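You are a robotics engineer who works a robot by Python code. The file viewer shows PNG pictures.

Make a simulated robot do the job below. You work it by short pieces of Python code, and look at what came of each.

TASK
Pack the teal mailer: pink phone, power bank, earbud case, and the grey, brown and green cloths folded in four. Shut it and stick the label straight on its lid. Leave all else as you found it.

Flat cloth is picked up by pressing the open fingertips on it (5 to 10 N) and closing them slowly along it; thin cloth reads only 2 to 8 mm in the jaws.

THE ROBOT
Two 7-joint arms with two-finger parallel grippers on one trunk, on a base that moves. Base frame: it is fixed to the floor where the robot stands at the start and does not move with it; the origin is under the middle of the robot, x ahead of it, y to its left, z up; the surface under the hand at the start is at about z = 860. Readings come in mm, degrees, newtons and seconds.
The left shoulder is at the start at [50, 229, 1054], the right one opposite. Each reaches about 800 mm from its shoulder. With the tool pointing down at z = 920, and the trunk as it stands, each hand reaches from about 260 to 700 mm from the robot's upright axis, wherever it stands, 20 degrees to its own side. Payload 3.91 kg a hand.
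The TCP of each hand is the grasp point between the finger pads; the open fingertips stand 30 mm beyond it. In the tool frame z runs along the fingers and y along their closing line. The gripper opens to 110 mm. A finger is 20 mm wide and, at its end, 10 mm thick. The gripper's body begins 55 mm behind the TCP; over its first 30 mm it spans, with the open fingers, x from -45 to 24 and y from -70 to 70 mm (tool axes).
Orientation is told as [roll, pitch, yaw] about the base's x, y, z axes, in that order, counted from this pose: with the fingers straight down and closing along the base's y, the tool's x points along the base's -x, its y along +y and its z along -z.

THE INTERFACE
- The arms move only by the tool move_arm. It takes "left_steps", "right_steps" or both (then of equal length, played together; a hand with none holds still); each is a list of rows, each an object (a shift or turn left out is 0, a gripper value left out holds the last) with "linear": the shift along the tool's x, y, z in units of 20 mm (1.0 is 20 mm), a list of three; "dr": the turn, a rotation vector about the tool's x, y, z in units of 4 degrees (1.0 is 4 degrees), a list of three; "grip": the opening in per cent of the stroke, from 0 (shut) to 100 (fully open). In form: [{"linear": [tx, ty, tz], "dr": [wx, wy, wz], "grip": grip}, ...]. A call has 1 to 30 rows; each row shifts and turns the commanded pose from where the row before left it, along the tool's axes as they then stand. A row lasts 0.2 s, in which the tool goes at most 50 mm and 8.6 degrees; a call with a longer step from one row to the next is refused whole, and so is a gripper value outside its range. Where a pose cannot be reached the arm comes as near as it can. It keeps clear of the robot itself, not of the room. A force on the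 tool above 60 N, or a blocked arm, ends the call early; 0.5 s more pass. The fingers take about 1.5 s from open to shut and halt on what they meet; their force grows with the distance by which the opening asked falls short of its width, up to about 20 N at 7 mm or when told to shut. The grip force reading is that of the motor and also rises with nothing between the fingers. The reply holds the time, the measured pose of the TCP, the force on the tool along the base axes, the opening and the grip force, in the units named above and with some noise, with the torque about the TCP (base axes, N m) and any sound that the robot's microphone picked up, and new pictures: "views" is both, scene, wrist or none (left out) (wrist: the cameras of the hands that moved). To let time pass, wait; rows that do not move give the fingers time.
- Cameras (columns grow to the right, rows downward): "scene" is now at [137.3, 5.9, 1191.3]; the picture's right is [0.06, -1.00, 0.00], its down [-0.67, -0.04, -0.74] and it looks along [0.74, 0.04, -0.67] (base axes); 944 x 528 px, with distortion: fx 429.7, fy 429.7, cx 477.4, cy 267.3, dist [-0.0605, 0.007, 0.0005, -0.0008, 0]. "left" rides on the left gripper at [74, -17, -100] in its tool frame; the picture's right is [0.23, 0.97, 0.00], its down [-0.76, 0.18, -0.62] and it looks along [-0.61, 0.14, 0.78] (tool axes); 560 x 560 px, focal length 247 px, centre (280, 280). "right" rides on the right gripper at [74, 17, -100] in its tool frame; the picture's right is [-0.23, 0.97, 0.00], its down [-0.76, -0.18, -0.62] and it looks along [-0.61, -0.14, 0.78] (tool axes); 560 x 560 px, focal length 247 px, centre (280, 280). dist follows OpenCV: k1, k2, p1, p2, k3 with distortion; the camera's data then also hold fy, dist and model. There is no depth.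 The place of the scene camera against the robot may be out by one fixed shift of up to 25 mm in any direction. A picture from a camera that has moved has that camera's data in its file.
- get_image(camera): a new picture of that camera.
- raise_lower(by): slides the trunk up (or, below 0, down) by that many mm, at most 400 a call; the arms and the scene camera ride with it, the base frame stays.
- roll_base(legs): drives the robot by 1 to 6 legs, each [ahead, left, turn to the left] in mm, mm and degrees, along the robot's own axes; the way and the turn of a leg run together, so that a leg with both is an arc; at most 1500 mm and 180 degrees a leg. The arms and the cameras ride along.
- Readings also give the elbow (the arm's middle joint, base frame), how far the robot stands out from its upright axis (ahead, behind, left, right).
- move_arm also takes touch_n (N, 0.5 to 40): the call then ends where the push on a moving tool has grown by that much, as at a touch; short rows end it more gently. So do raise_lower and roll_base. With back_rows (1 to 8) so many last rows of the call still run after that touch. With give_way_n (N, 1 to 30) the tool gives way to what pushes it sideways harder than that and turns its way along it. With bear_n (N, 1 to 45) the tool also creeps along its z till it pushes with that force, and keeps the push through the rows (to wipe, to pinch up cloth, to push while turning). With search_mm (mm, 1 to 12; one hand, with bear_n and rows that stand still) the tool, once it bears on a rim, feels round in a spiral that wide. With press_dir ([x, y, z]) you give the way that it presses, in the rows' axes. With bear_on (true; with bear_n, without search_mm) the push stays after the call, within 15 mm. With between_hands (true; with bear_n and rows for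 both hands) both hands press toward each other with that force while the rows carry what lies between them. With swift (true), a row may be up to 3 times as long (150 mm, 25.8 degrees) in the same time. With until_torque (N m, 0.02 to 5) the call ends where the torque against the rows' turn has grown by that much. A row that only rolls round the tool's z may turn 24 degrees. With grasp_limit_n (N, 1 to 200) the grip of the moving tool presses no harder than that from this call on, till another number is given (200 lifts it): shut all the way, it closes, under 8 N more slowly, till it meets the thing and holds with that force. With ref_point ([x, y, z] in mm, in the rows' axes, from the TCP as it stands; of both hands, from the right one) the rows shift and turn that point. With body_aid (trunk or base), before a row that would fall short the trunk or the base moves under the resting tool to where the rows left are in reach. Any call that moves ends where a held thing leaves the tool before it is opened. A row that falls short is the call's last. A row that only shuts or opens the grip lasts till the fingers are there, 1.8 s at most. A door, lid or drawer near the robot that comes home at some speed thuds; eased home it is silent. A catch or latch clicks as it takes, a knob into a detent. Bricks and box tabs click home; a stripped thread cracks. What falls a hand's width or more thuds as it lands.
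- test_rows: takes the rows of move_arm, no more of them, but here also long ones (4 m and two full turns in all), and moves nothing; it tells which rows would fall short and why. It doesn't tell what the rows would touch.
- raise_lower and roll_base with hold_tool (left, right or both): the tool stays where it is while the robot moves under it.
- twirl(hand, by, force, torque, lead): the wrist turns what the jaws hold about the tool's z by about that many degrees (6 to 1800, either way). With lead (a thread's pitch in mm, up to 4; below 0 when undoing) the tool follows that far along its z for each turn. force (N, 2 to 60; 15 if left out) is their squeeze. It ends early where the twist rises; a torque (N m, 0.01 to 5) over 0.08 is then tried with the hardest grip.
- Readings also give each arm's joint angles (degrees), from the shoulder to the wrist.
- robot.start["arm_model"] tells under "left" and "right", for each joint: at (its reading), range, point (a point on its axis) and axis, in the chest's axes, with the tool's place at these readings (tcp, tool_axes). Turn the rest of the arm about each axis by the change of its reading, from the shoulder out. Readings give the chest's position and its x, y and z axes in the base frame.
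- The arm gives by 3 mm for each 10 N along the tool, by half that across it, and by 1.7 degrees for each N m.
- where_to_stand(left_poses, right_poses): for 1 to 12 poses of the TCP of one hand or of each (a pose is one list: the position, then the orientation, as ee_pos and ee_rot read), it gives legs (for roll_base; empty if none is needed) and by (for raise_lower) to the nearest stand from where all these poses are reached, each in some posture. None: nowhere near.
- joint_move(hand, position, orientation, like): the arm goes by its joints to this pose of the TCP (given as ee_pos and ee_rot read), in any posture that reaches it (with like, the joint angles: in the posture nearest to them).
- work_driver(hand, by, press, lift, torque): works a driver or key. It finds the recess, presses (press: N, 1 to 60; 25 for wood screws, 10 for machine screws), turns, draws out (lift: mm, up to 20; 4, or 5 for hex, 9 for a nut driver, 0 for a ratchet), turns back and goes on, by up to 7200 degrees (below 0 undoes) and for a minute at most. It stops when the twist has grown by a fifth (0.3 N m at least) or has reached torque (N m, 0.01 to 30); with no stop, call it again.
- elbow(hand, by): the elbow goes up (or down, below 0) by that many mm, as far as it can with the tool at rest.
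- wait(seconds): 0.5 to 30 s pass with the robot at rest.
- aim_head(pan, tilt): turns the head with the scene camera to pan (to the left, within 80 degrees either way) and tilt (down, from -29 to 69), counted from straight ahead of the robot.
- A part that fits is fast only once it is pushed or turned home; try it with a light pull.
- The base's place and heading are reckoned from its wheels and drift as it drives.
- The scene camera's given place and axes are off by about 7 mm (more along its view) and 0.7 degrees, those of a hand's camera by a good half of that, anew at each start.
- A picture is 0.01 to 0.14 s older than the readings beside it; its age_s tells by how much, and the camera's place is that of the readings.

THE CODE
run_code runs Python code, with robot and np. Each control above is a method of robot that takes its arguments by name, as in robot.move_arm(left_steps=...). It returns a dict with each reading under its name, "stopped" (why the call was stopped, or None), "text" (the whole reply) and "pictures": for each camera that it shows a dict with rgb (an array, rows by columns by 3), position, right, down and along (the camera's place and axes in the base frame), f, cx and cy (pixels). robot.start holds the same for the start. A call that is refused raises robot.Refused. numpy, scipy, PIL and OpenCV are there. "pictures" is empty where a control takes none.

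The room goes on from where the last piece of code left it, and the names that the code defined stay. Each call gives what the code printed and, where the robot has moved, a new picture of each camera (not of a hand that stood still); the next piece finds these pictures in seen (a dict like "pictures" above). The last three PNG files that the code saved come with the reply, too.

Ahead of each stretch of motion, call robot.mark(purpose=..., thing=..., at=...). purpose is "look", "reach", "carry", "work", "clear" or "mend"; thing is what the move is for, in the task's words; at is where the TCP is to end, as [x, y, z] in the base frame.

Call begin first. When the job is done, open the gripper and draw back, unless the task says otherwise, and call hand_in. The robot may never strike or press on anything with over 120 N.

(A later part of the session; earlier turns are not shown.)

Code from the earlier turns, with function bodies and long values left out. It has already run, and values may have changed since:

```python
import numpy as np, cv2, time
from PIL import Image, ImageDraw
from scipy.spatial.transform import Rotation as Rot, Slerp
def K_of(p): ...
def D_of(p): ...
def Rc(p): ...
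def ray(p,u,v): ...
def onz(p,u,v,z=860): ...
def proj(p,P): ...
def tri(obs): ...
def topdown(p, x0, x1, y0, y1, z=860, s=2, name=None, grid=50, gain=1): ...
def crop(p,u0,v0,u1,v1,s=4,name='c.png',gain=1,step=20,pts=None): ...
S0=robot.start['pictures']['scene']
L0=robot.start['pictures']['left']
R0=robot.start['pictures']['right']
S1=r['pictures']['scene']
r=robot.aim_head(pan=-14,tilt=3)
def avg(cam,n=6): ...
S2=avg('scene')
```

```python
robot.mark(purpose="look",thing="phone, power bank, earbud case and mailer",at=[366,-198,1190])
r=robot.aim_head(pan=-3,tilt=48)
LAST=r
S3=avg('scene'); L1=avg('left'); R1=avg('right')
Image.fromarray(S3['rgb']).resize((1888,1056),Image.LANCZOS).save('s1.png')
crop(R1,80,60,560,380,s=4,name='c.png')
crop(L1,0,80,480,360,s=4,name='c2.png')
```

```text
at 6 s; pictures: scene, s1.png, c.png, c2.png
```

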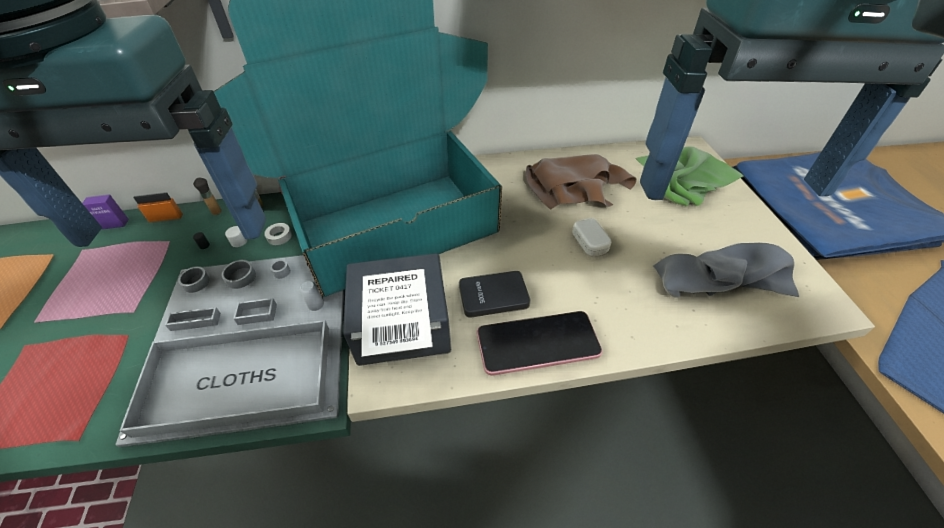

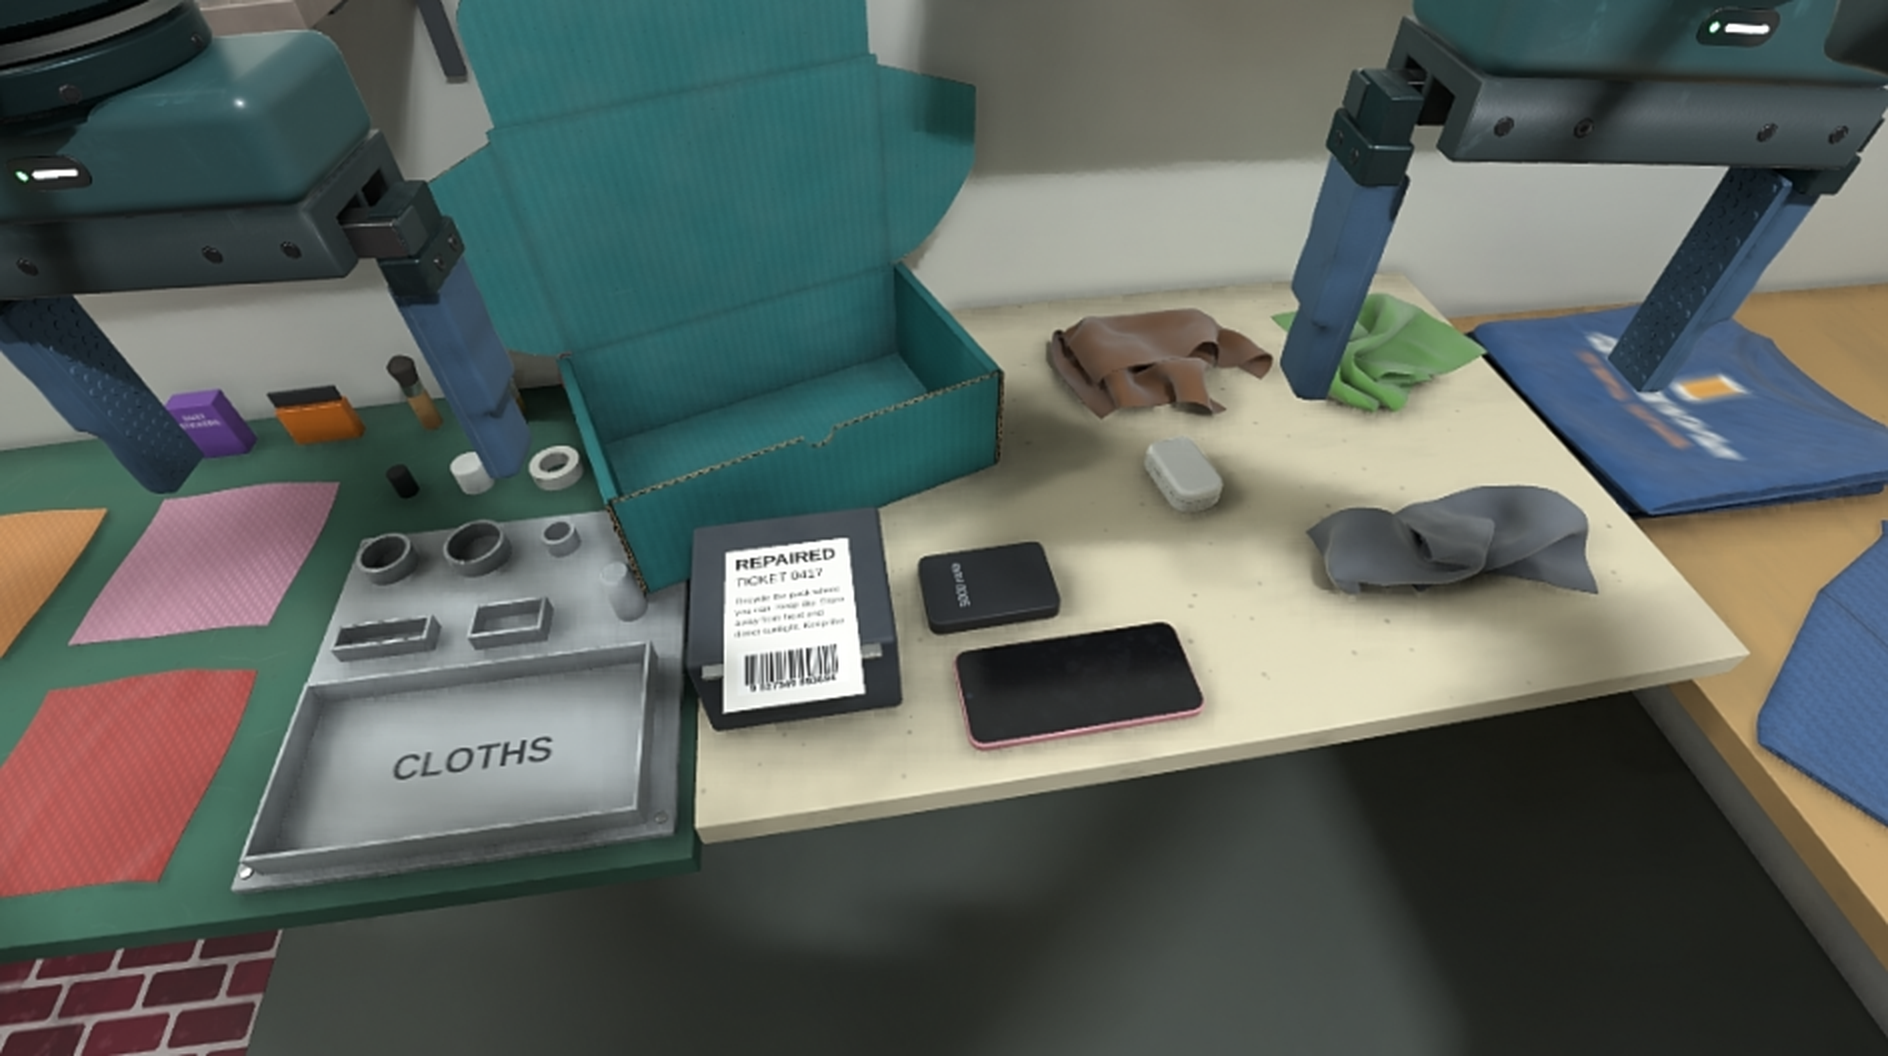

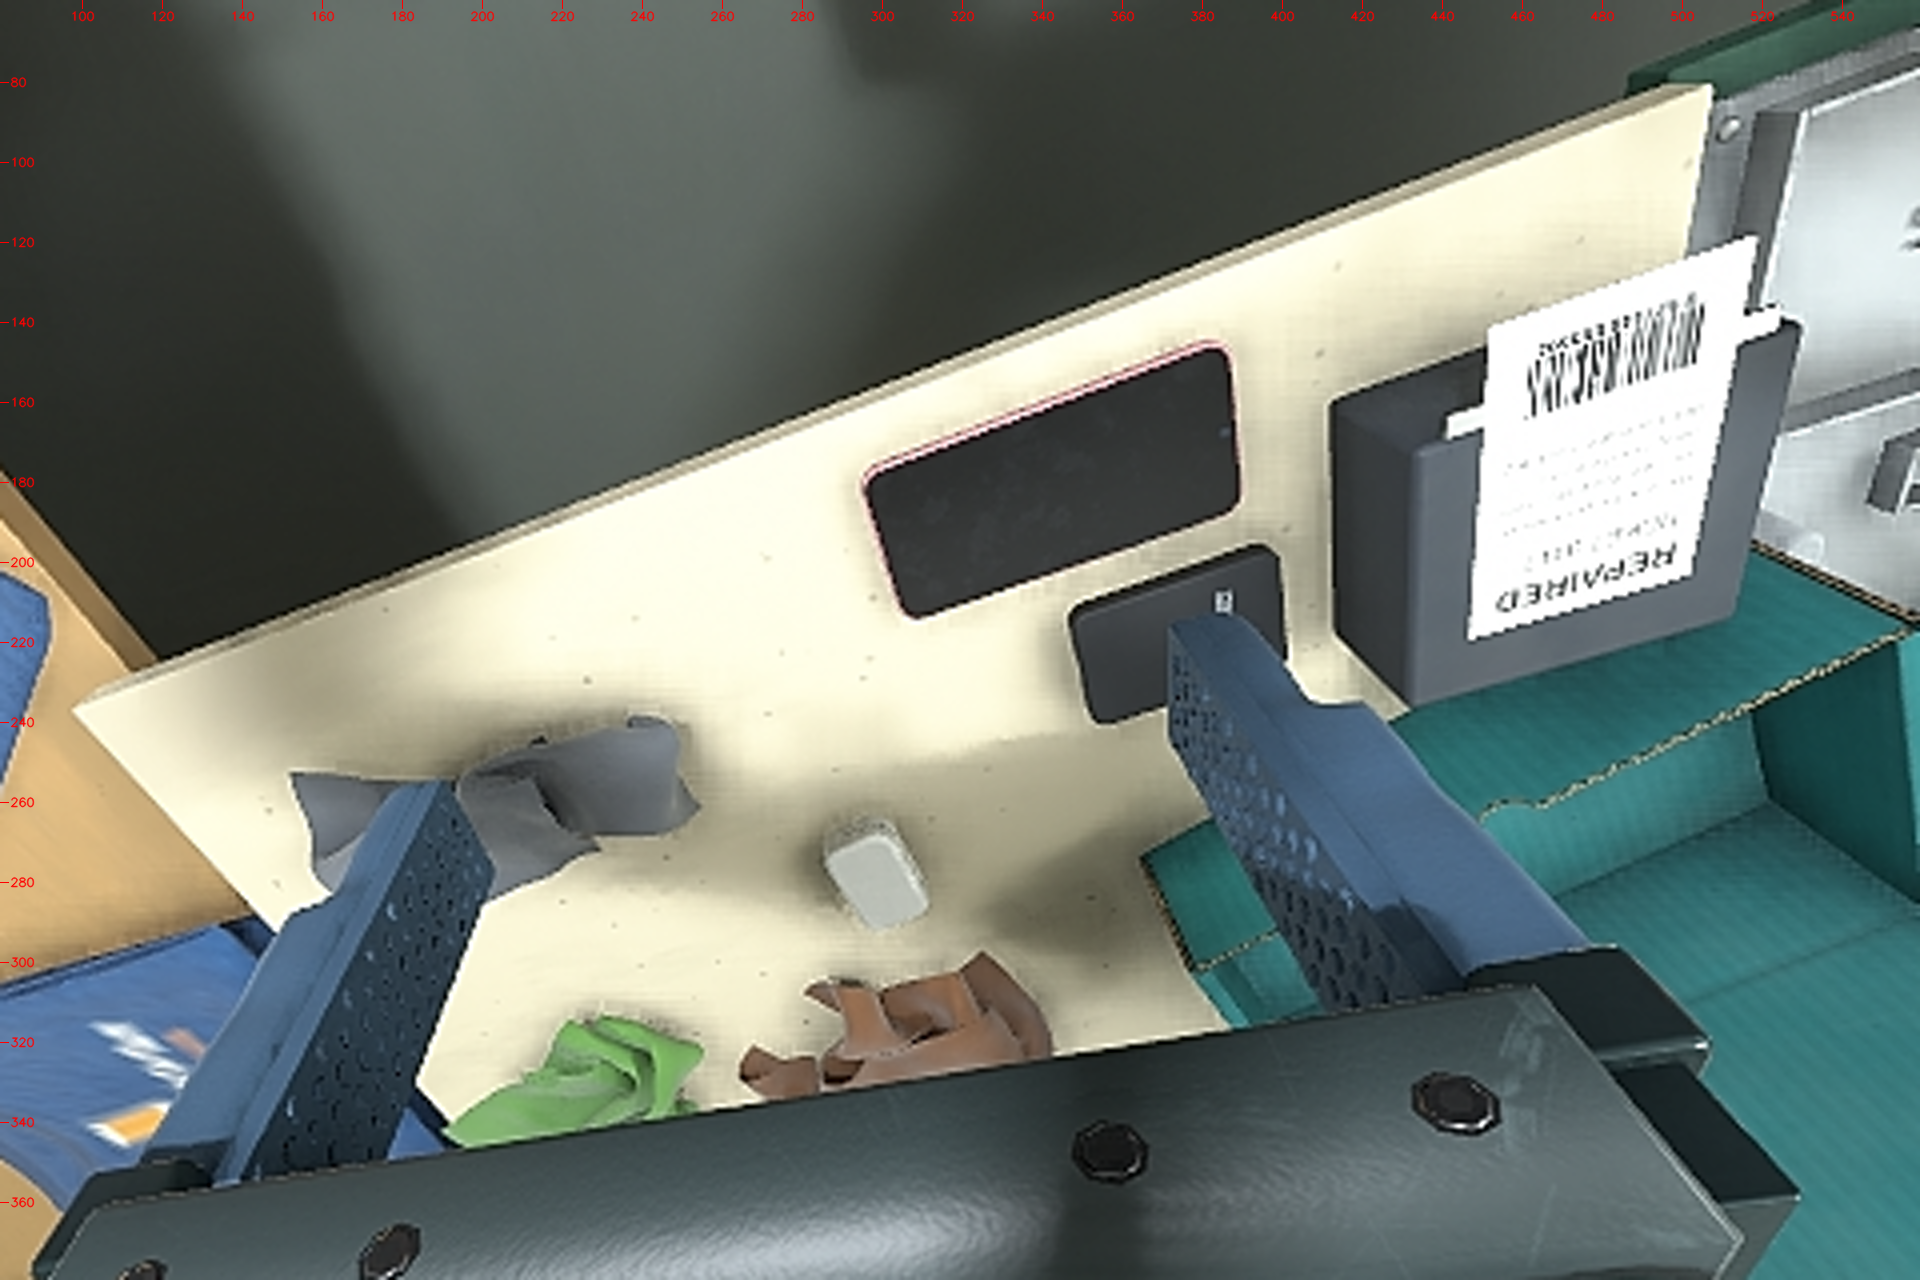

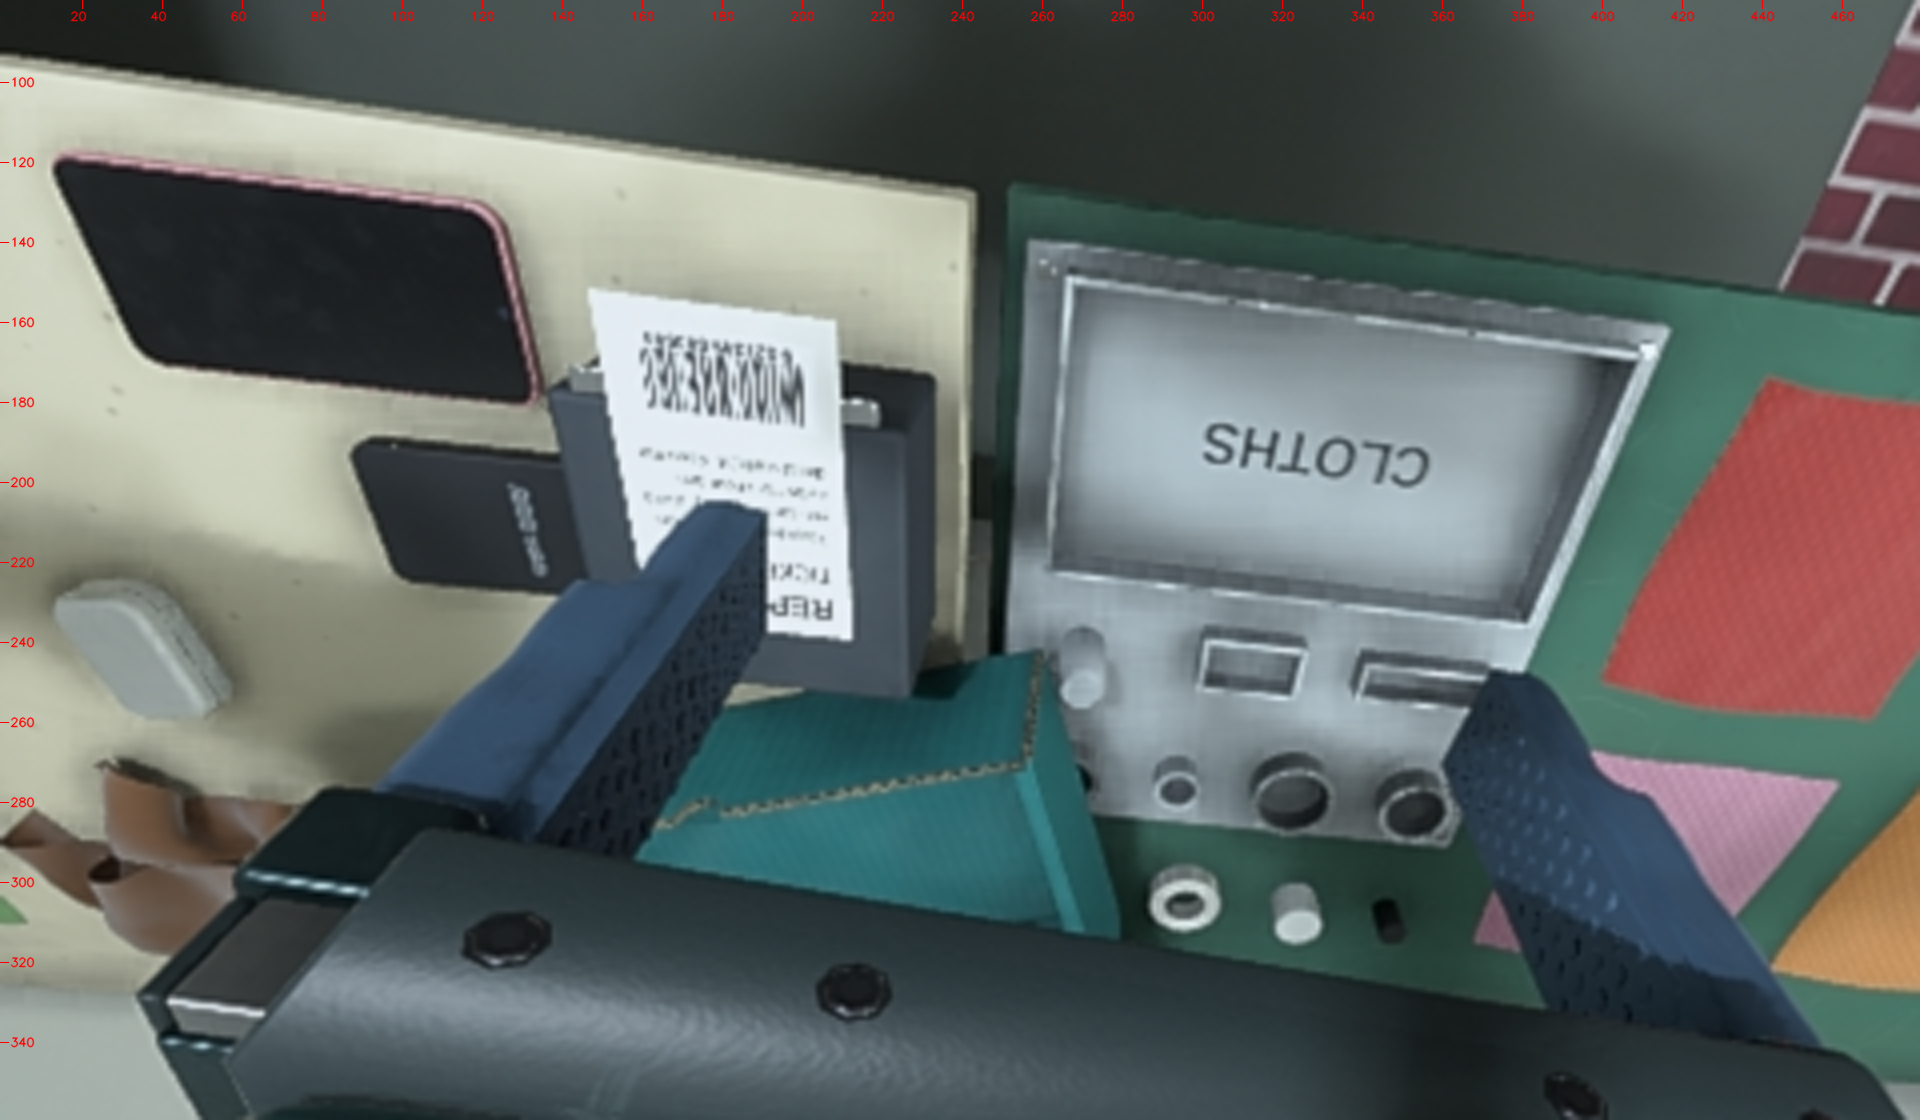

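```python
from scipy.optimize import least_squares
RD=np.diag([-1.,1,-1])
def Rof(rpy): return Rot.from_euler('xyz',rpy,degrees=True).as_matrix()@RD
def rpy_of(R): return Rot.from_matrix(R@RD).as_euler('xyz',degrees=True)
def x2(U,V): return (U/2-.25,V/2-.25)
def c4(u0,v0,s=4): return lambda U,V:(u0+(U+.5)/s-.5,v0+(V+.5)/s-.5)
cR=c4(80,60);cL=c4(0,80);idn=lambda U,V:(U,V)
VIEWS={'S0':(S0,'s',x2),'S1':(S1,'s',x2),'S3':(S3,'s',x2),'R1':(R1,'r',cR),'L1':(L1,'l',cL),'R1f':(R1,'r',idn),'L1f':(L1,'l',idn),'R0':(R0,'r',idn),'L0':(L0,'l',idn)}
OBS={
'labTL':dict(S0=(775,457),S1=(830,814),S3=(725,551),R1=(1693,573),L1=(852,640)),
'labTR':dict(S0=(924,452),S1=(955,813),S3=(848,538),R1=(1468,640)),
'labBR':dict(S0=(931,616),S1=(958,992),S3=(864,694),R1=(1490,326),L1=(588,289)),
'labBL':dict(S0=(748,623),S1=(811,995),S3=(723,712),R1=(1757,236),L1=(836,321)),
'tabFL':dict(S0=(701,782),S3=(696,827),R1=(1713,89),L1=(975,197)),
'tabFR':dict(S3=(1749,653),R1=(73,711),R0=(41,286)),
'bFLt':dict(S0=(645,392),S1=(725,749),S3=(609,500),R1=(1918,626),L1=(1028,766)),
'bFRt':dict(S0=(1116,299),S1=(1119,650),S3=(1001,371),R1=(1194,970)),
'bFLb':dict(S0=(682,520),S1=(744,840),S3=(647,594),R1=(1755,540),L1=(1040,651)),
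'bFRb':dict(S0=(1102,421),S1=(1108,738),S3=(998,461),R1=(1142,859)),
'greyR':dict(S0=(1857,610),S1=(1777,953),S3=(1597,593),R1=(290,772)),
'greyL':dict(S0=(1478,514),S1=(1437,848),S3=(1308,532),R1=(700,808)),
'greenR':dict(S1=(1624,660),S3=(1485,351),R1=(445,1133)),
'plate':dict(S0=(148,808),S3=(233,888),L1=(1670,327)),
'dot':dict(S0=(1059,659),S3=(969,694),R1=(1224,432),L1=(503,313)),
'bBRt':dict(S0=(1003,203),S1=(1025,533),S3=(900,262)),
'bBLt':dict(S0=(618,264),S1=(697,597),S3=(560,357)),
'bBRin':dict(S0=(992,312),S1=(1013,613),S3=(896,352)),
'red':dict(S0=(242,578),S1=(361,868),S3=(256,670),L1=(1603,680)),
'pink':dict(S0=(59,539),S1=(201,814),S3=(69,644),L1=(1839,781)),
}
P0={'l':(np.array(robot.start['left_ee_pos']),Rof(robot.start['left_ee_rot'])),'r':(np.array(robot.start['right_ee_pos']),Rof(robot.start['right_ee_rot']))}
P1={'l':(np.array(LAST['left_ee_pos']),Rof(LAST['left_ee_rot'])),'r':(np.array(LAST['right_ee_pos']),Rof(LAST['right_ee_rot']))}
# screws: index 0..3 from +y to -y
SCR=[('S3',P1,'r',0,(1504,126)),('S3',P1,'r',1,(1584,129)),('S3',P1,'r',2,(1767,131)),('S3',P1,'r',3,(1838,133)),
('R1f',P1,'r',0,(444,335)),('R1f',P1,'r',1,(357,348)),('R1f',P1,'r',2,(177,373)),('R1f',P1,'r',3,(113,383)),
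('S3',P1,'l',3,(291,249)),('S3',P1,'l',2,(212,254)),('S3',P1,'l',1,(28,266)),
('L1f',P1,'l',3,(126,314)),('L1f',P1,'l',2,(213,327)),('L1f',P1,'l',1,(393,354)),('L1f',P1,'l',0,(458,364)),
('S0',P0,'l',3,(464,362)),('S0',P0,'l',2,(394,361)),('S0',P0,'l',1,(230,359)),('S0',P0,'r',0,(1640,318)),('S0',P0,'r',1,(1722,322)),
('S1',P1,'l',3,(521,560)),('S1',P1,'l',2,(455,557)),('S1',P1,'l',1,(299,549)),('S1',P1,'r',0,(1667,547)),('S1',P1,'r',1,(1750,551))]
def corr(p,kind,c):
    q=dict(p);R=Rc(p);U,_,Vt=np.linalg.svd(R);R=U@Vt
    o={'s':0,'l':6,'r':12}[kind]
    pos=np.array(p['position'])+R.T@c[o:o+3]
    if kind=='s': pos=pos+c[18:21]
    else: pos=pos+(c[21:24] if kind=='l' else c[24:27])
    R=Rot.from_rotvec(np.radians(c[o+3:o+6])).as_matrix()@R
    q['position']=pos;q['right'],q['down'],q['along']=R;return q
SIG=np.array([4,4,7,.5,.5,.5]+[2.5,2.5,4,.3,.3,.3]*2+[13]*3+[2]*6)
names=list(OBS)
X0=[tri([(VIEWS[v][0],*VIEWS[v][2](*uv)) for v,uv in OBS[n].items()])[0] for n in names]
def res(x,pr=False):
    c=x[:27];sc=x[27:32];X=x[32:].reshape(-1,3);out=[c/SIG,[(sc[0]-24)/3]]
    V={k:corr(v[0],v[1],c) for k,v in VIEWS.items()}
    for n,Xp in zip(names,X):
        e=[proj(V[v],Xp)[0]-VIEWS[v][2](*uv) for v,uv in OBS[n].items()];out+=[q/.6 for q in e]
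        if pr: print(n,Xp.round(1),[round(float(np.linalg.norm(q)),1) for q in e])
    sp=np.array([[sc[0],sc[1],sc[3]],[sc[0],sc[2],sc[4]],[sc[0],-sc[2],sc[4]],[sc[0],-sc[1],sc[3]]])
    ee=[]
    for v,P,h,i,uv in SCR:
        Xp=P[h][0]+P[h][1]@sp[i]+(c[21:24] if h=='l' else c[24:27]);e=proj(V[v],Xp)[0]-VIEWS[v][2](*uv);out.append(e/1.2);ee.append(np.linalg.norm(e))
    if pr: print(np.round(ee,1))
    return np.concatenate(out)
sol=least_squares(res,np.concatenate([np.zeros(27),[24,45,25,-65,-65],np.ravel(X0)]),loss='soft_l1')
res(sol.x,True);CAL=sol.x[:27].copy();print(CAL.reshape(-1,3),sol.x[27:32])
PT=dict(zip(names,sol.x[32:].reshape(-1,3)))
```

```text
labTL [502.8 112.7 929. ] [0.6, 0.4, 0.4, 0.3, 0.3]
labTR [512.5  36.4 927.1] [0.2, 0.2, 0.3, 0.1]
labBR [398.   24.3 927. ] [0.2, 0.4, 0.7, 0.5, 0.2]
labBL [390.2 100.1 926.6] [0.4, 0.3, 0.2, 0.2, 0.2]
tabFL [359.6 128.2 850.4] [0.4, 0.3, 0.6, 2.3]
tabFR [ 437.8 -587.6  851.8] [0.1, 0.1, 0.1]
bFLt [535.2 187.8 945. ] [0.5, 0.1, 0.9, 0.3, 0.2]
bFRt [653.4 -72.8 946.3] [0.0, 0.6, 0.2, 0.7]
bFLb [532.1 186.4 856.5] [0.5, 0.3, 1.2, 4.0, 0.5]
bFRb [654.4 -74.  854.4] [0.6, 0.1, 0.3, 0.4]
greyR [ 493.8 -499.4  855. ] [0.2, 0.2, 0.2, 0.3]
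greyL [ 563.  -300.2  857.6] [0.4, 0.1, 0.6, 0.1]
greenR [ 789.7 -559.   851.7] [0.4, 0.2, 0.3]
plate [342.9 418.1 818.2] [0.3, 0.5, 0.1]
dot [433.9 -36.4 860.3] [0.3, 0.8, 0.5, 0.2]
bBRt [808.3  -0.4 946.5] [0.1, 0.2, 0.3]
bBLt [692.8 260.1 944.5] [0.1, 0.5, 0.6]
bBRin [809.2   6.7 853.8] [0.6, 0.2, 0.6]
red [505.8 481.9 815.6] [0.1, 0.2, 0.2, 0.2]
pink [537.8 651.6 812.7] [0.2, 0.5, 0.3, 0.1]
[0.2 0.9 0.6 0.5 0.2 0.5 0.3 0.4 0.3 0.1 0.3 0.7 0.3 0.8 0.7 0.3 0.3 0.6
 0.3 0.6 0.  0.6 0.5 0.8 0.5]
[[-0.3  -5.4   7.56]
 [ 0.02 -0.05  0.  ]
 [-2.2   0.91 -0.82]
 [-0.32 -0.5   0.1 ]
 [ 0.48 -5.3  -1.76]
 [ 0.03  0.09 -0.35]
 [ 7.44 -5.89  4.4 ]
 [ 0.11  1.27 -2.06]
 [-0.26 -1.07  1.8 ]] [ 22.57  46.15  25.29 -59.63 -59.57]
at 6 s; pictures: none, as the robot has not moved
```

```python
def C(p,k): return corr(p,{'scene':'s','left':'l','right':'r'}.get(k,k),CAL)
S0c,S1c,S2c,S3c=[C(p,'s') for p in (S0,S1,S2,S3)];R1c=C(R1,'r');L1c=C(L1,'l');R0c=C(R0,'r');L0c=C(L0,'l')
ZT=852
topdown(S3c,330,960,-640,300,z=ZT,s=1.8,name='t0.png')
a=topdown(S0c,380,700,-280,60,z=861,s=3,grid=20);b=topdown(R1c,380,700,-280,60,z=861,s=3,grid=20)
Image.fromarray(np.hstack([a,b])).save('t1.png')
a=np.hstack([crop(S0,620,185,710,255,s=8,name=None,step=10),crop(S3,550,200,640,270,s=8,name=None,step=10)])
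b=np.hstack([crop(R1,255,245,345,315,s=8,name=None,step=10),crop(L1,0,205,90,275,s=8,name=None,step=10)])
Image.fromarray(np.vstack([a,b])).save('c.png')
```

```text
at 6 s; pictures: t0.png, c.png
```

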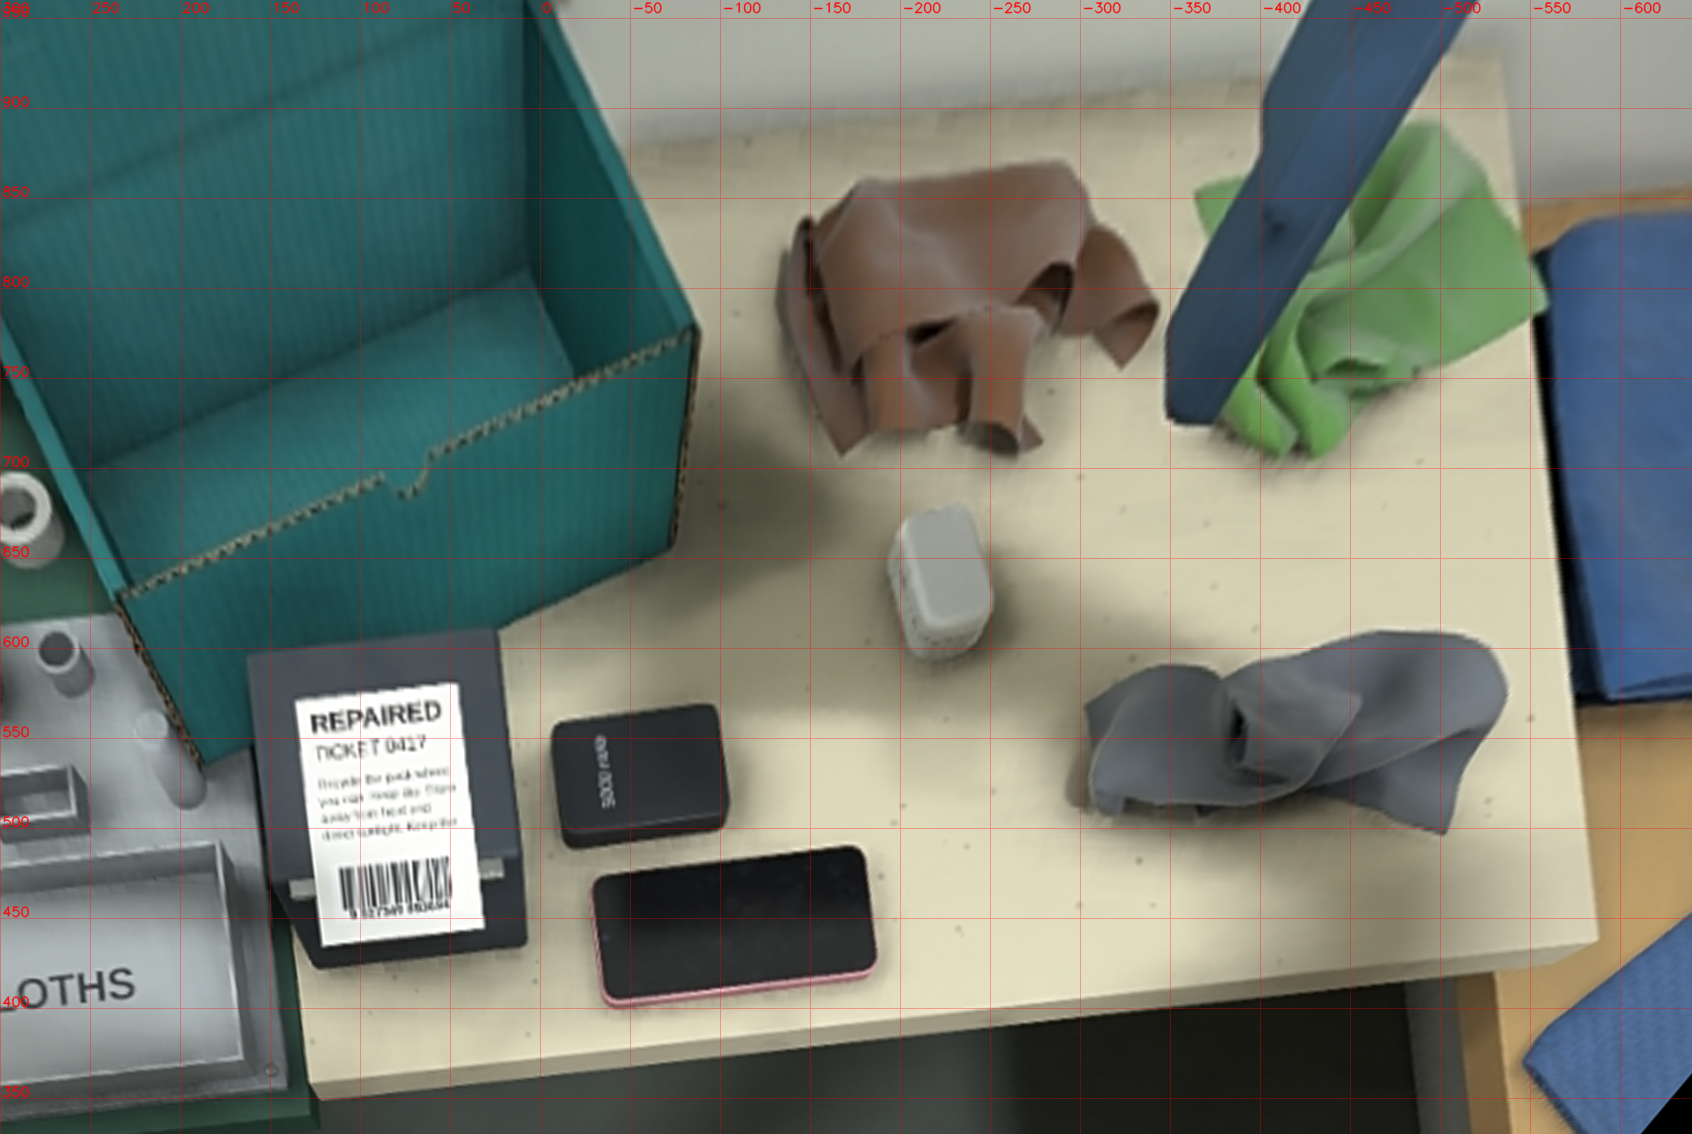

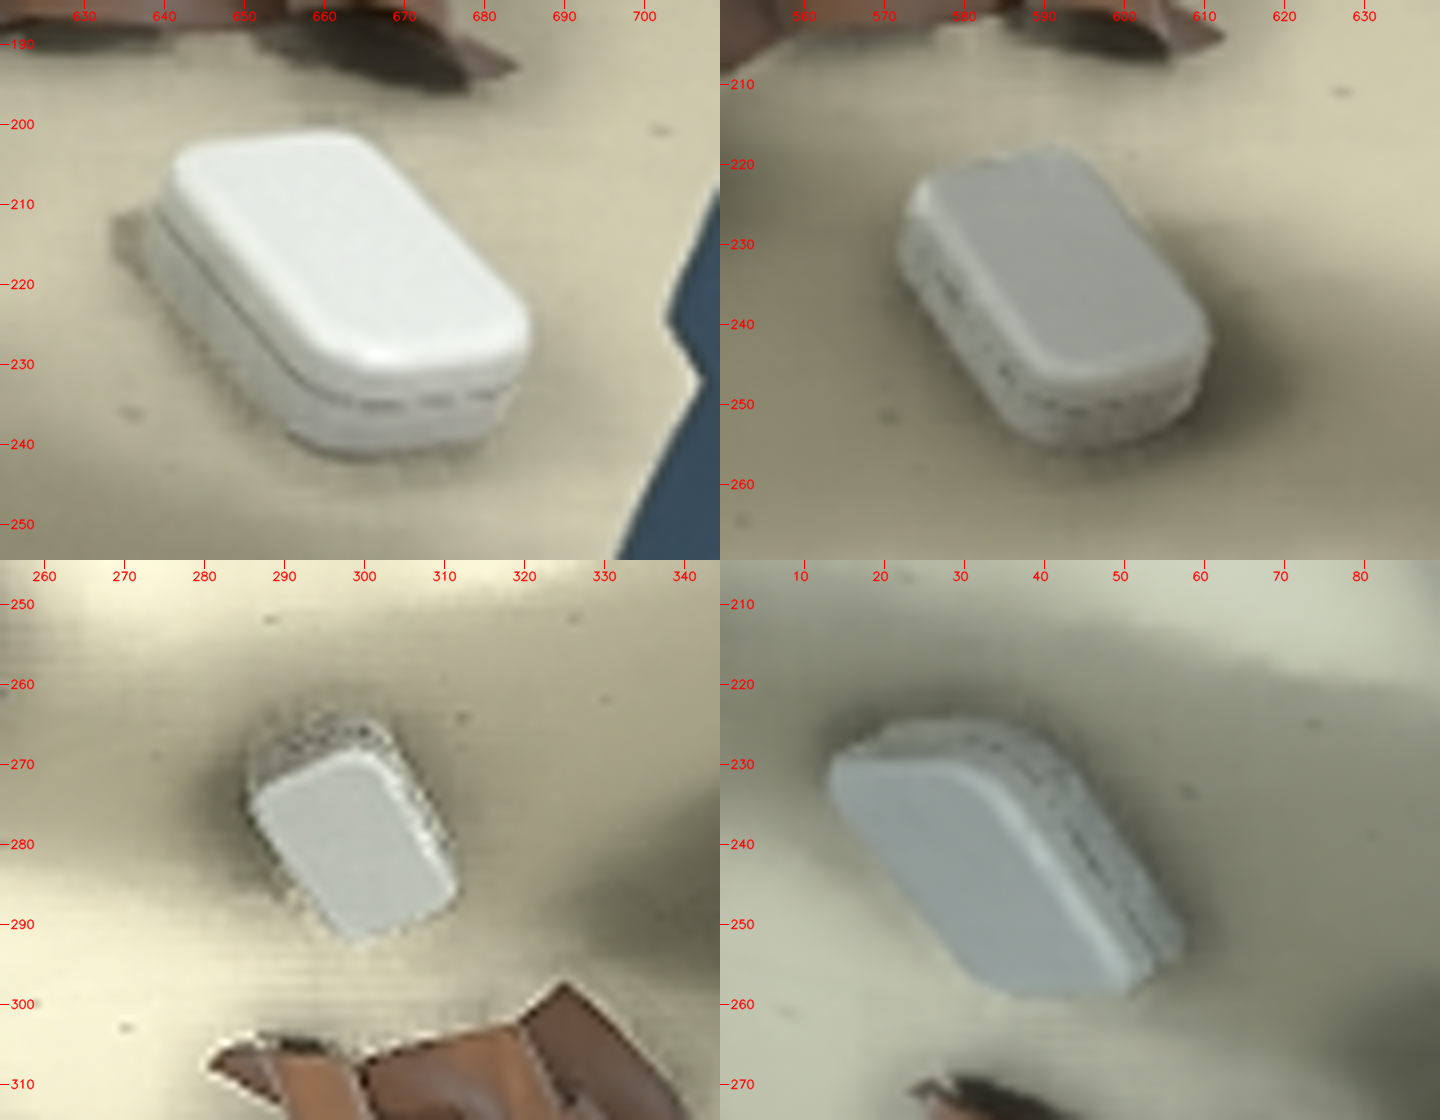

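```python
e,_=tri([(S0c,663.3,215),(S3c,593,232),(R1c,299,280),(L1c,32.5,244)]);print('earbud top',e,_)
Image.fromarray(np.hstack([topdown(p,580,680,-265,-165,z=e[2],s=4,grid=20) for p in (S0c,S3c,R1c,L1c)])).save('a1.png')
Image.fromarray(np.hstack([topdown(p,380,580,-200,10,z=860.5,s=4,grid=20) for p in (S0c,R1c)])).save('a2.png')
Image.fromarray(np.hstack([topdown(p,460,580,-120,10,z=868,s=4,grid=20) for p in (S0c,S3c,R1c)])).save('a3.png')
```

```text
earbud top [ 620.6  -216.59  874.85] [0.9, 1.2, 0.8, 1.2]
at 6 s; pictures: a1.png, a2.png, a3.png
```

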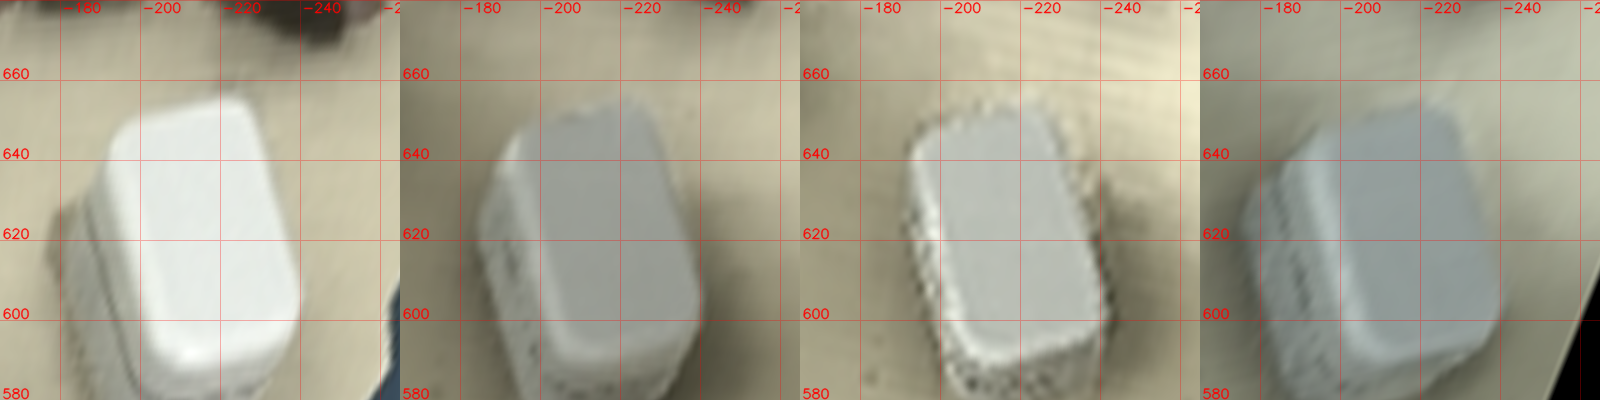

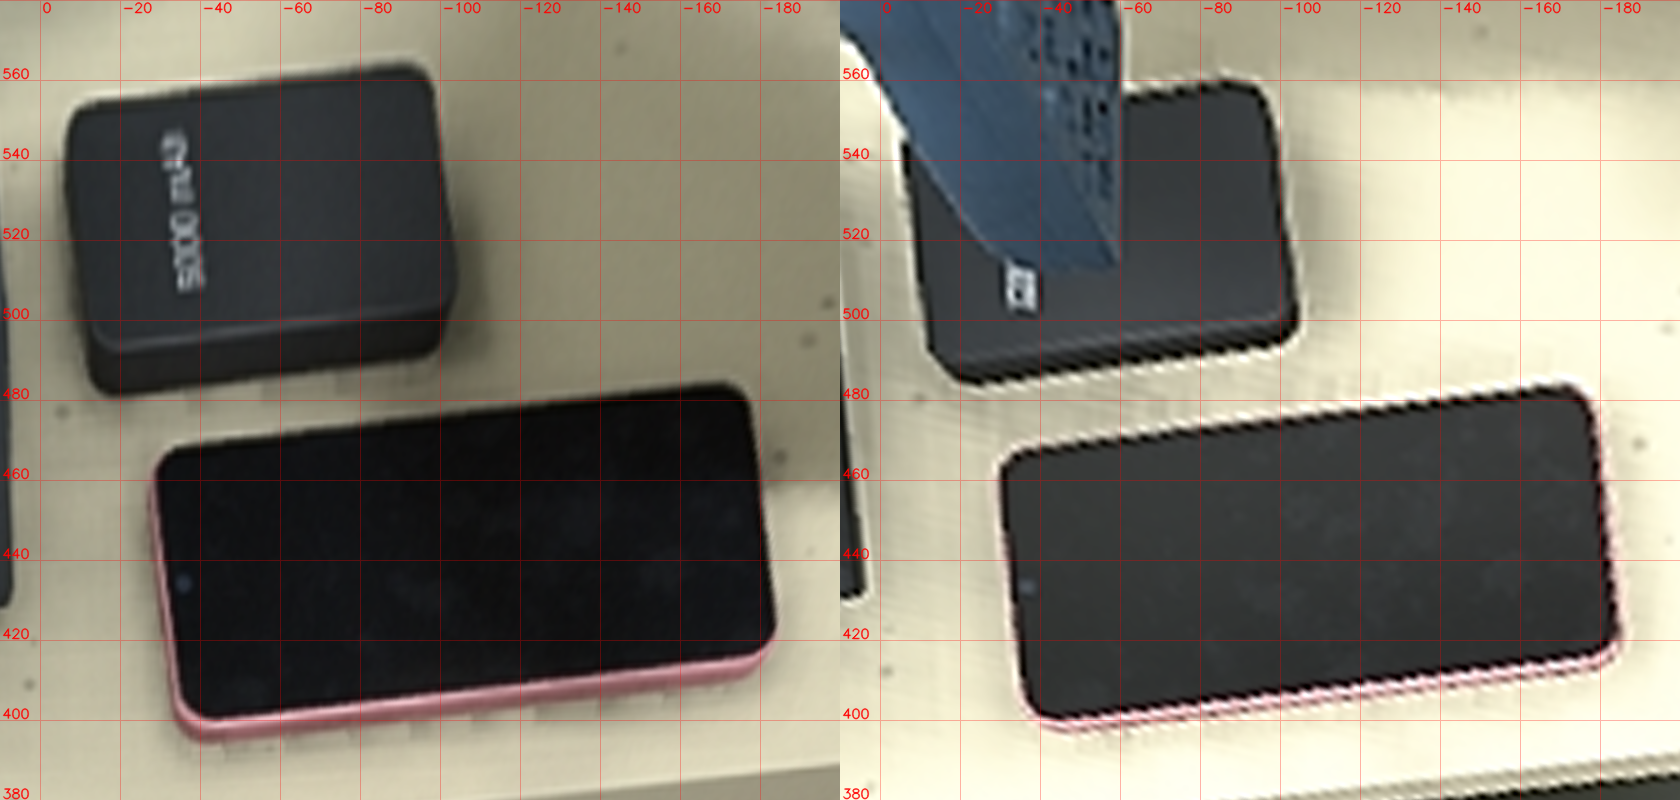

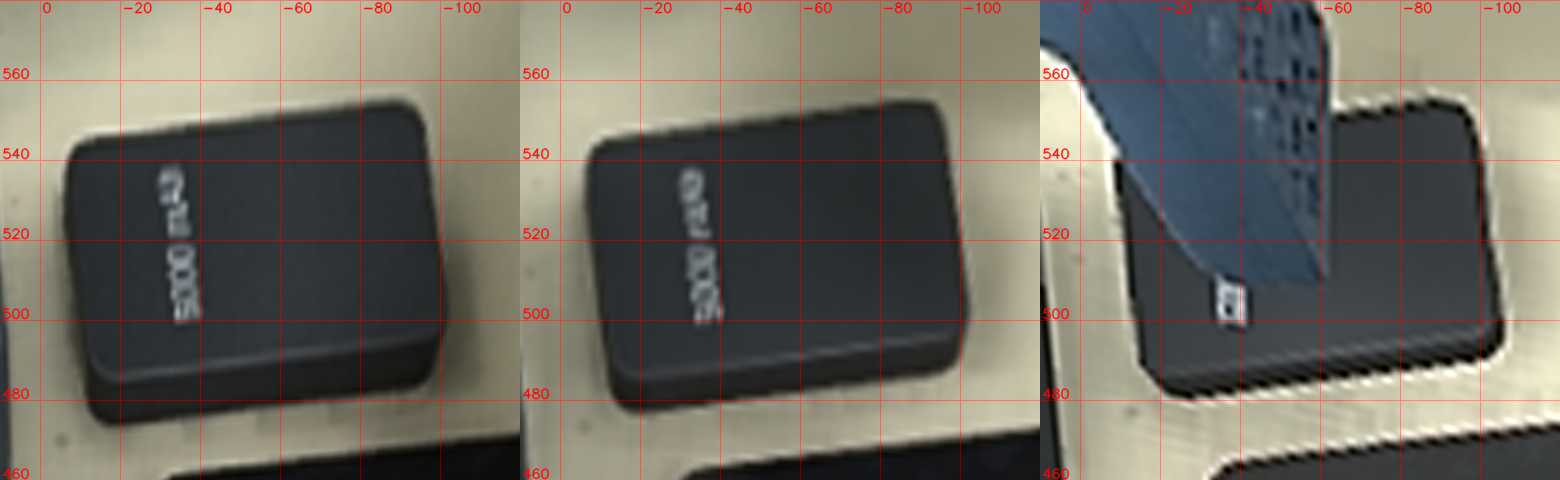

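```python
CUR=dict(LAST)
def upd(r):
    global CUR; CUR=r; return r
def pose(h): return np.array(CUR[h+'_ee_pos'],float),Rof(CUR[h+'_ee_rot'])
def asR(o): 
    o=np.array(o,float)
    return Rof([0,0,float(o)]) if o.ndim==0 else (Rof(o) if o.ndim==1 else o)
def slerp(A,B,t): return A@Rot.from_rotvec(Rot.from_matrix(A.T@B).as_rotvec()*t).as_matrix()
def mix(a,b,t): return (a[0]+(b[0]-a[0])*t,slerp(a[1],b[1],t))
def ang(A,B): return np.degrees(Rot.from_matrix(A.T@B).magnitude())
def W(p=None,o=None,g=None,v=None): return dict(p=p,o=o,g=g,v=v)
def plan(wp,v=42,w=7.6,blend=1.5,ease=1.0,starts=None):
    # wp: {hand:[W..]} same count; v mm per row; returns {hand:[(p,R,grip_mm)]}
    H=list(wp);n=len(wp[H[0]]);K={}
    for h in H:
        k=[starts[h] if starts else pose(h)]
        for q in wp[h]: k.append((np.array(q['p'],float) if q['p'] is not None else k[-1][0],asR(q['o']) if q['o'] is not None else k[-1][1]))
        K[h]=k
    c=np.array([max(max(np.linalg.norm(K[h][i+1][0]-K[h][i][0])/(wp[h][i]['v'] or v),ang(K[h][i][1],K[h][i+1][1])/w,1e-3) for h in H) for i in range(n)])
    T=np.concatenate([[0],np.cumsum(c)]);b=[0]+[min(c[i-1]/2,c[i]/2,blend) for i in range(1,n)]+[0]
    def lin(h,t):
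        i=min(max(np.searchsorted(T,t,side='right')-1,0),n-1);return mix(K[h][i],K[h][i+1],(t-T[i])/c[i])
    def at(h,t):
        for i in range(1,n):
            if abs(t-T[i])<b[i]:
                s=(t-T[i]+b[i])/(2*b[i]);return mix(mix(lin(h,T[i]-b[i]),K[h][i],s),mix(K[h][i],lin(h,T[i]+b[i]),s),s)
        return lin(h,t)
    N=max(int(np.ceil(T[-1]+ease-1e-6)),1);e=min(ease,N/2)
    tt=np.linspace(0,N,N*50+1);sp=np.clip(np.minimum(tt,N-tt)/e,0,1) if e>0 else np.ones_like(tt)
    cs=np.concatenate([[0],np.cumsum((sp[1:]+sp[:-1])/2)]);ts=cs[50::50]/cs[-1]*T[-1]
    out={}
    for h in H:
        L=[];g=None
        for t in ts:
            i=min(max(np.searchsorted(T,t-1e-9,side='right')-1,0),n-1)
            for j in range(i+1):
                if wp[h][j]['g'] is not None: g=wp[h][j]['g']
            L.append((*at(h,t),g))
        out[h]=L
    return out,{h:K[h][0] for h in H}
def torows(start,L):
    p,R=start;rows=[]
    for q,Q,g in L:
        r={'linear':(R.T@(q-p)/20).tolist(),'dr':(np.degrees(Rot.from_matrix(R.T@Q).as_rotvec())/4).tolist()}
        if g is not None: r['grip']=float(np.clip(g/1.1,0,100))
        rows.append(r);p,R=q,Q
    return rows
def brief(r,H=('left','right')):
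    s=f"t={r['time']} stopped={r['stopped']}"
    for h in H: s+=f"\n {h}: {r[h+'_ee_pos']} {r[h+'_ee_rot']} F={r[h+'_force']} open={r[h+'_opening']} gf={r[h+'_gripper_force']} q={r[h+'_joint angles']}"
    ex=[l for l in r['text'].split('\n') if not l.startswith(('time','left_','right_','trunk','robot x','stands','chest','head'))]
    print(s,*ex,sep='\n ')
def test(left=None,right=None,**kw):
    wp={h:x for h,x in (('left',left),('right',right)) if x};P,st=plan(wp,**kw)
    rows={h:torows(st[h],P[h]) for h in wp};n=len(next(iter(rows.values())))
    if n>30:
        k=int(np.ceil(n/30));idx=sorted(set(list(range(k-1,n,k))+[n-1]));rows={h:torows(st[h],[P[h][i] for i in idx]) for h in wp}
    return robot.test_rows(**{h+'_steps':rows[h] for h in wp})
r=test(left=[W([441,-118,950],97)]);print(r)
robot.mark(purpose="reach",thing="pink phone",at=[480,25,1168])
r=upd(robot.roll_base(legs=[[120,-205,6]]));print(r['text'])
```

```text
{'stopped': None, 'text': 'every row is in reach', 'every row is in reach': '', 'pictures': {}}
time: 9.0
left_ee_pos: [476.7, 31.4, 1168.4]
left_ee_rot: [-0.4, 0.0, 5.3]
left_force: [-0.1, -0.1, 0.2]
left_torque: [0.02, -0.01, 0.0]
left_opening: 110.0
left_gripper_force: 0.0
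left_joint angles: [119.7, 50.2, -94.6, 115.8, -64.7, 97.8, -113.9]
left_elbow: [316.9, 281.2, 1308.0]
right_ee_pos: [512.2, -355.0, 1189.8]
right_ee_rot: [0.0, 0.1, 5.9]
right_force: [-0.3, 0.2, -0.1]
right_torque: [-0.02, -0.05, 0.01]
right_opening: 110.0
right_gripper_force: 0.0
right_joint angles: [129.1, 50.5, -102.0, 114.4, -60.0, 96.9, -116.9]
right_elbow: [390.0, -626.0, 1334.1]
trunk travel left (down, up): [-423.0, 80.0]
robot x, y, heading: [125.6, -194.3, 5.8]
stands out: [420.0, 300.0, 520.0, 520.0]
chest position: [127.4, -194.3, 1203.1]
chest axes: [[0.9949, 0.1012, 0.0003], [-0.1012, 0.9949, -0.0007], [-0.0003, 0.0007, 1.0]]
head pan, tilt: [-3.1, 48.0]
at 9 s; pictures: scene, right, left
```

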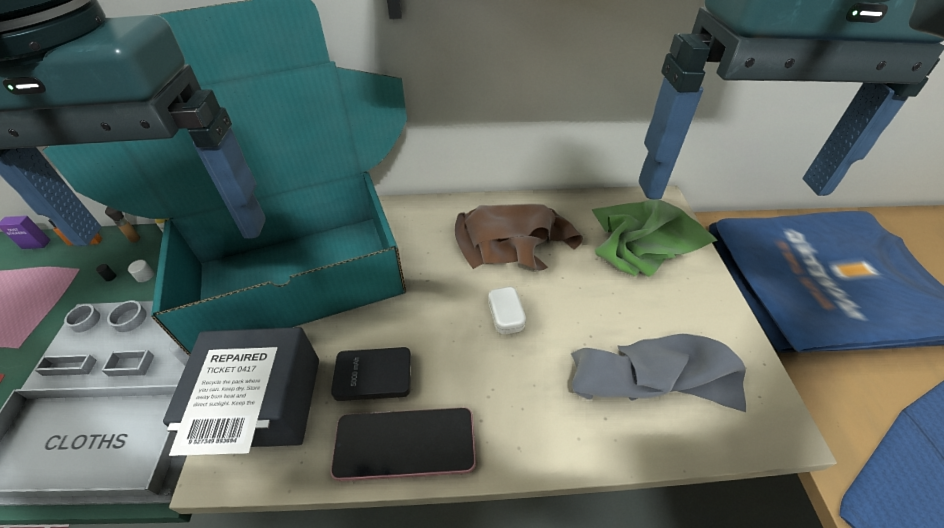

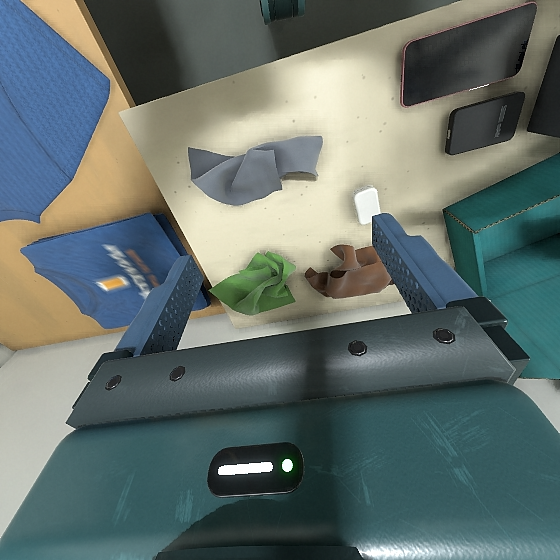

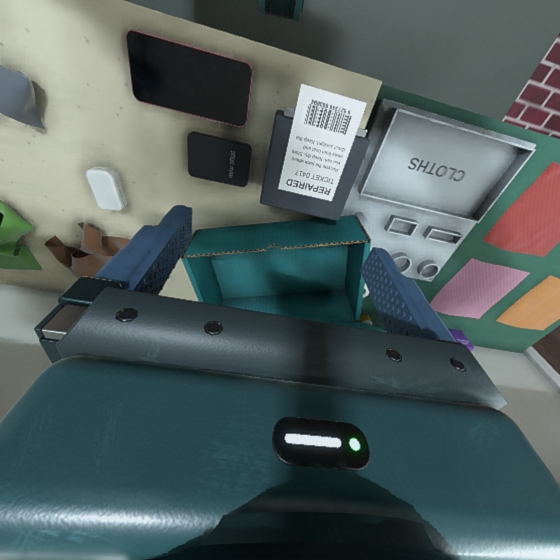

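```python
S4=avg('scene');L4=avg('left');R4=avg('right');P4={'l':pose('left'),'r':pose('right')}
S4c,L4c,R4c=C(S4,'s'),C(L4,'l'),C(R4,'r')
pts=np.array(list(PT.values()))
crop(S4,0,0,944,528,s=2,name='a1.png',pts=proj(S4c,pts),step=50)
crop(L4,0,0,560,340,s=3,name='a2.png',pts=proj(L4c,pts),step=50)
crop(R4,80,0,560,340,s=3,name='a3.png',pts=proj(R4c,pts),step=50)
```

```text
at 9 s; pictures: a1.png, a2.png, a3.png
```

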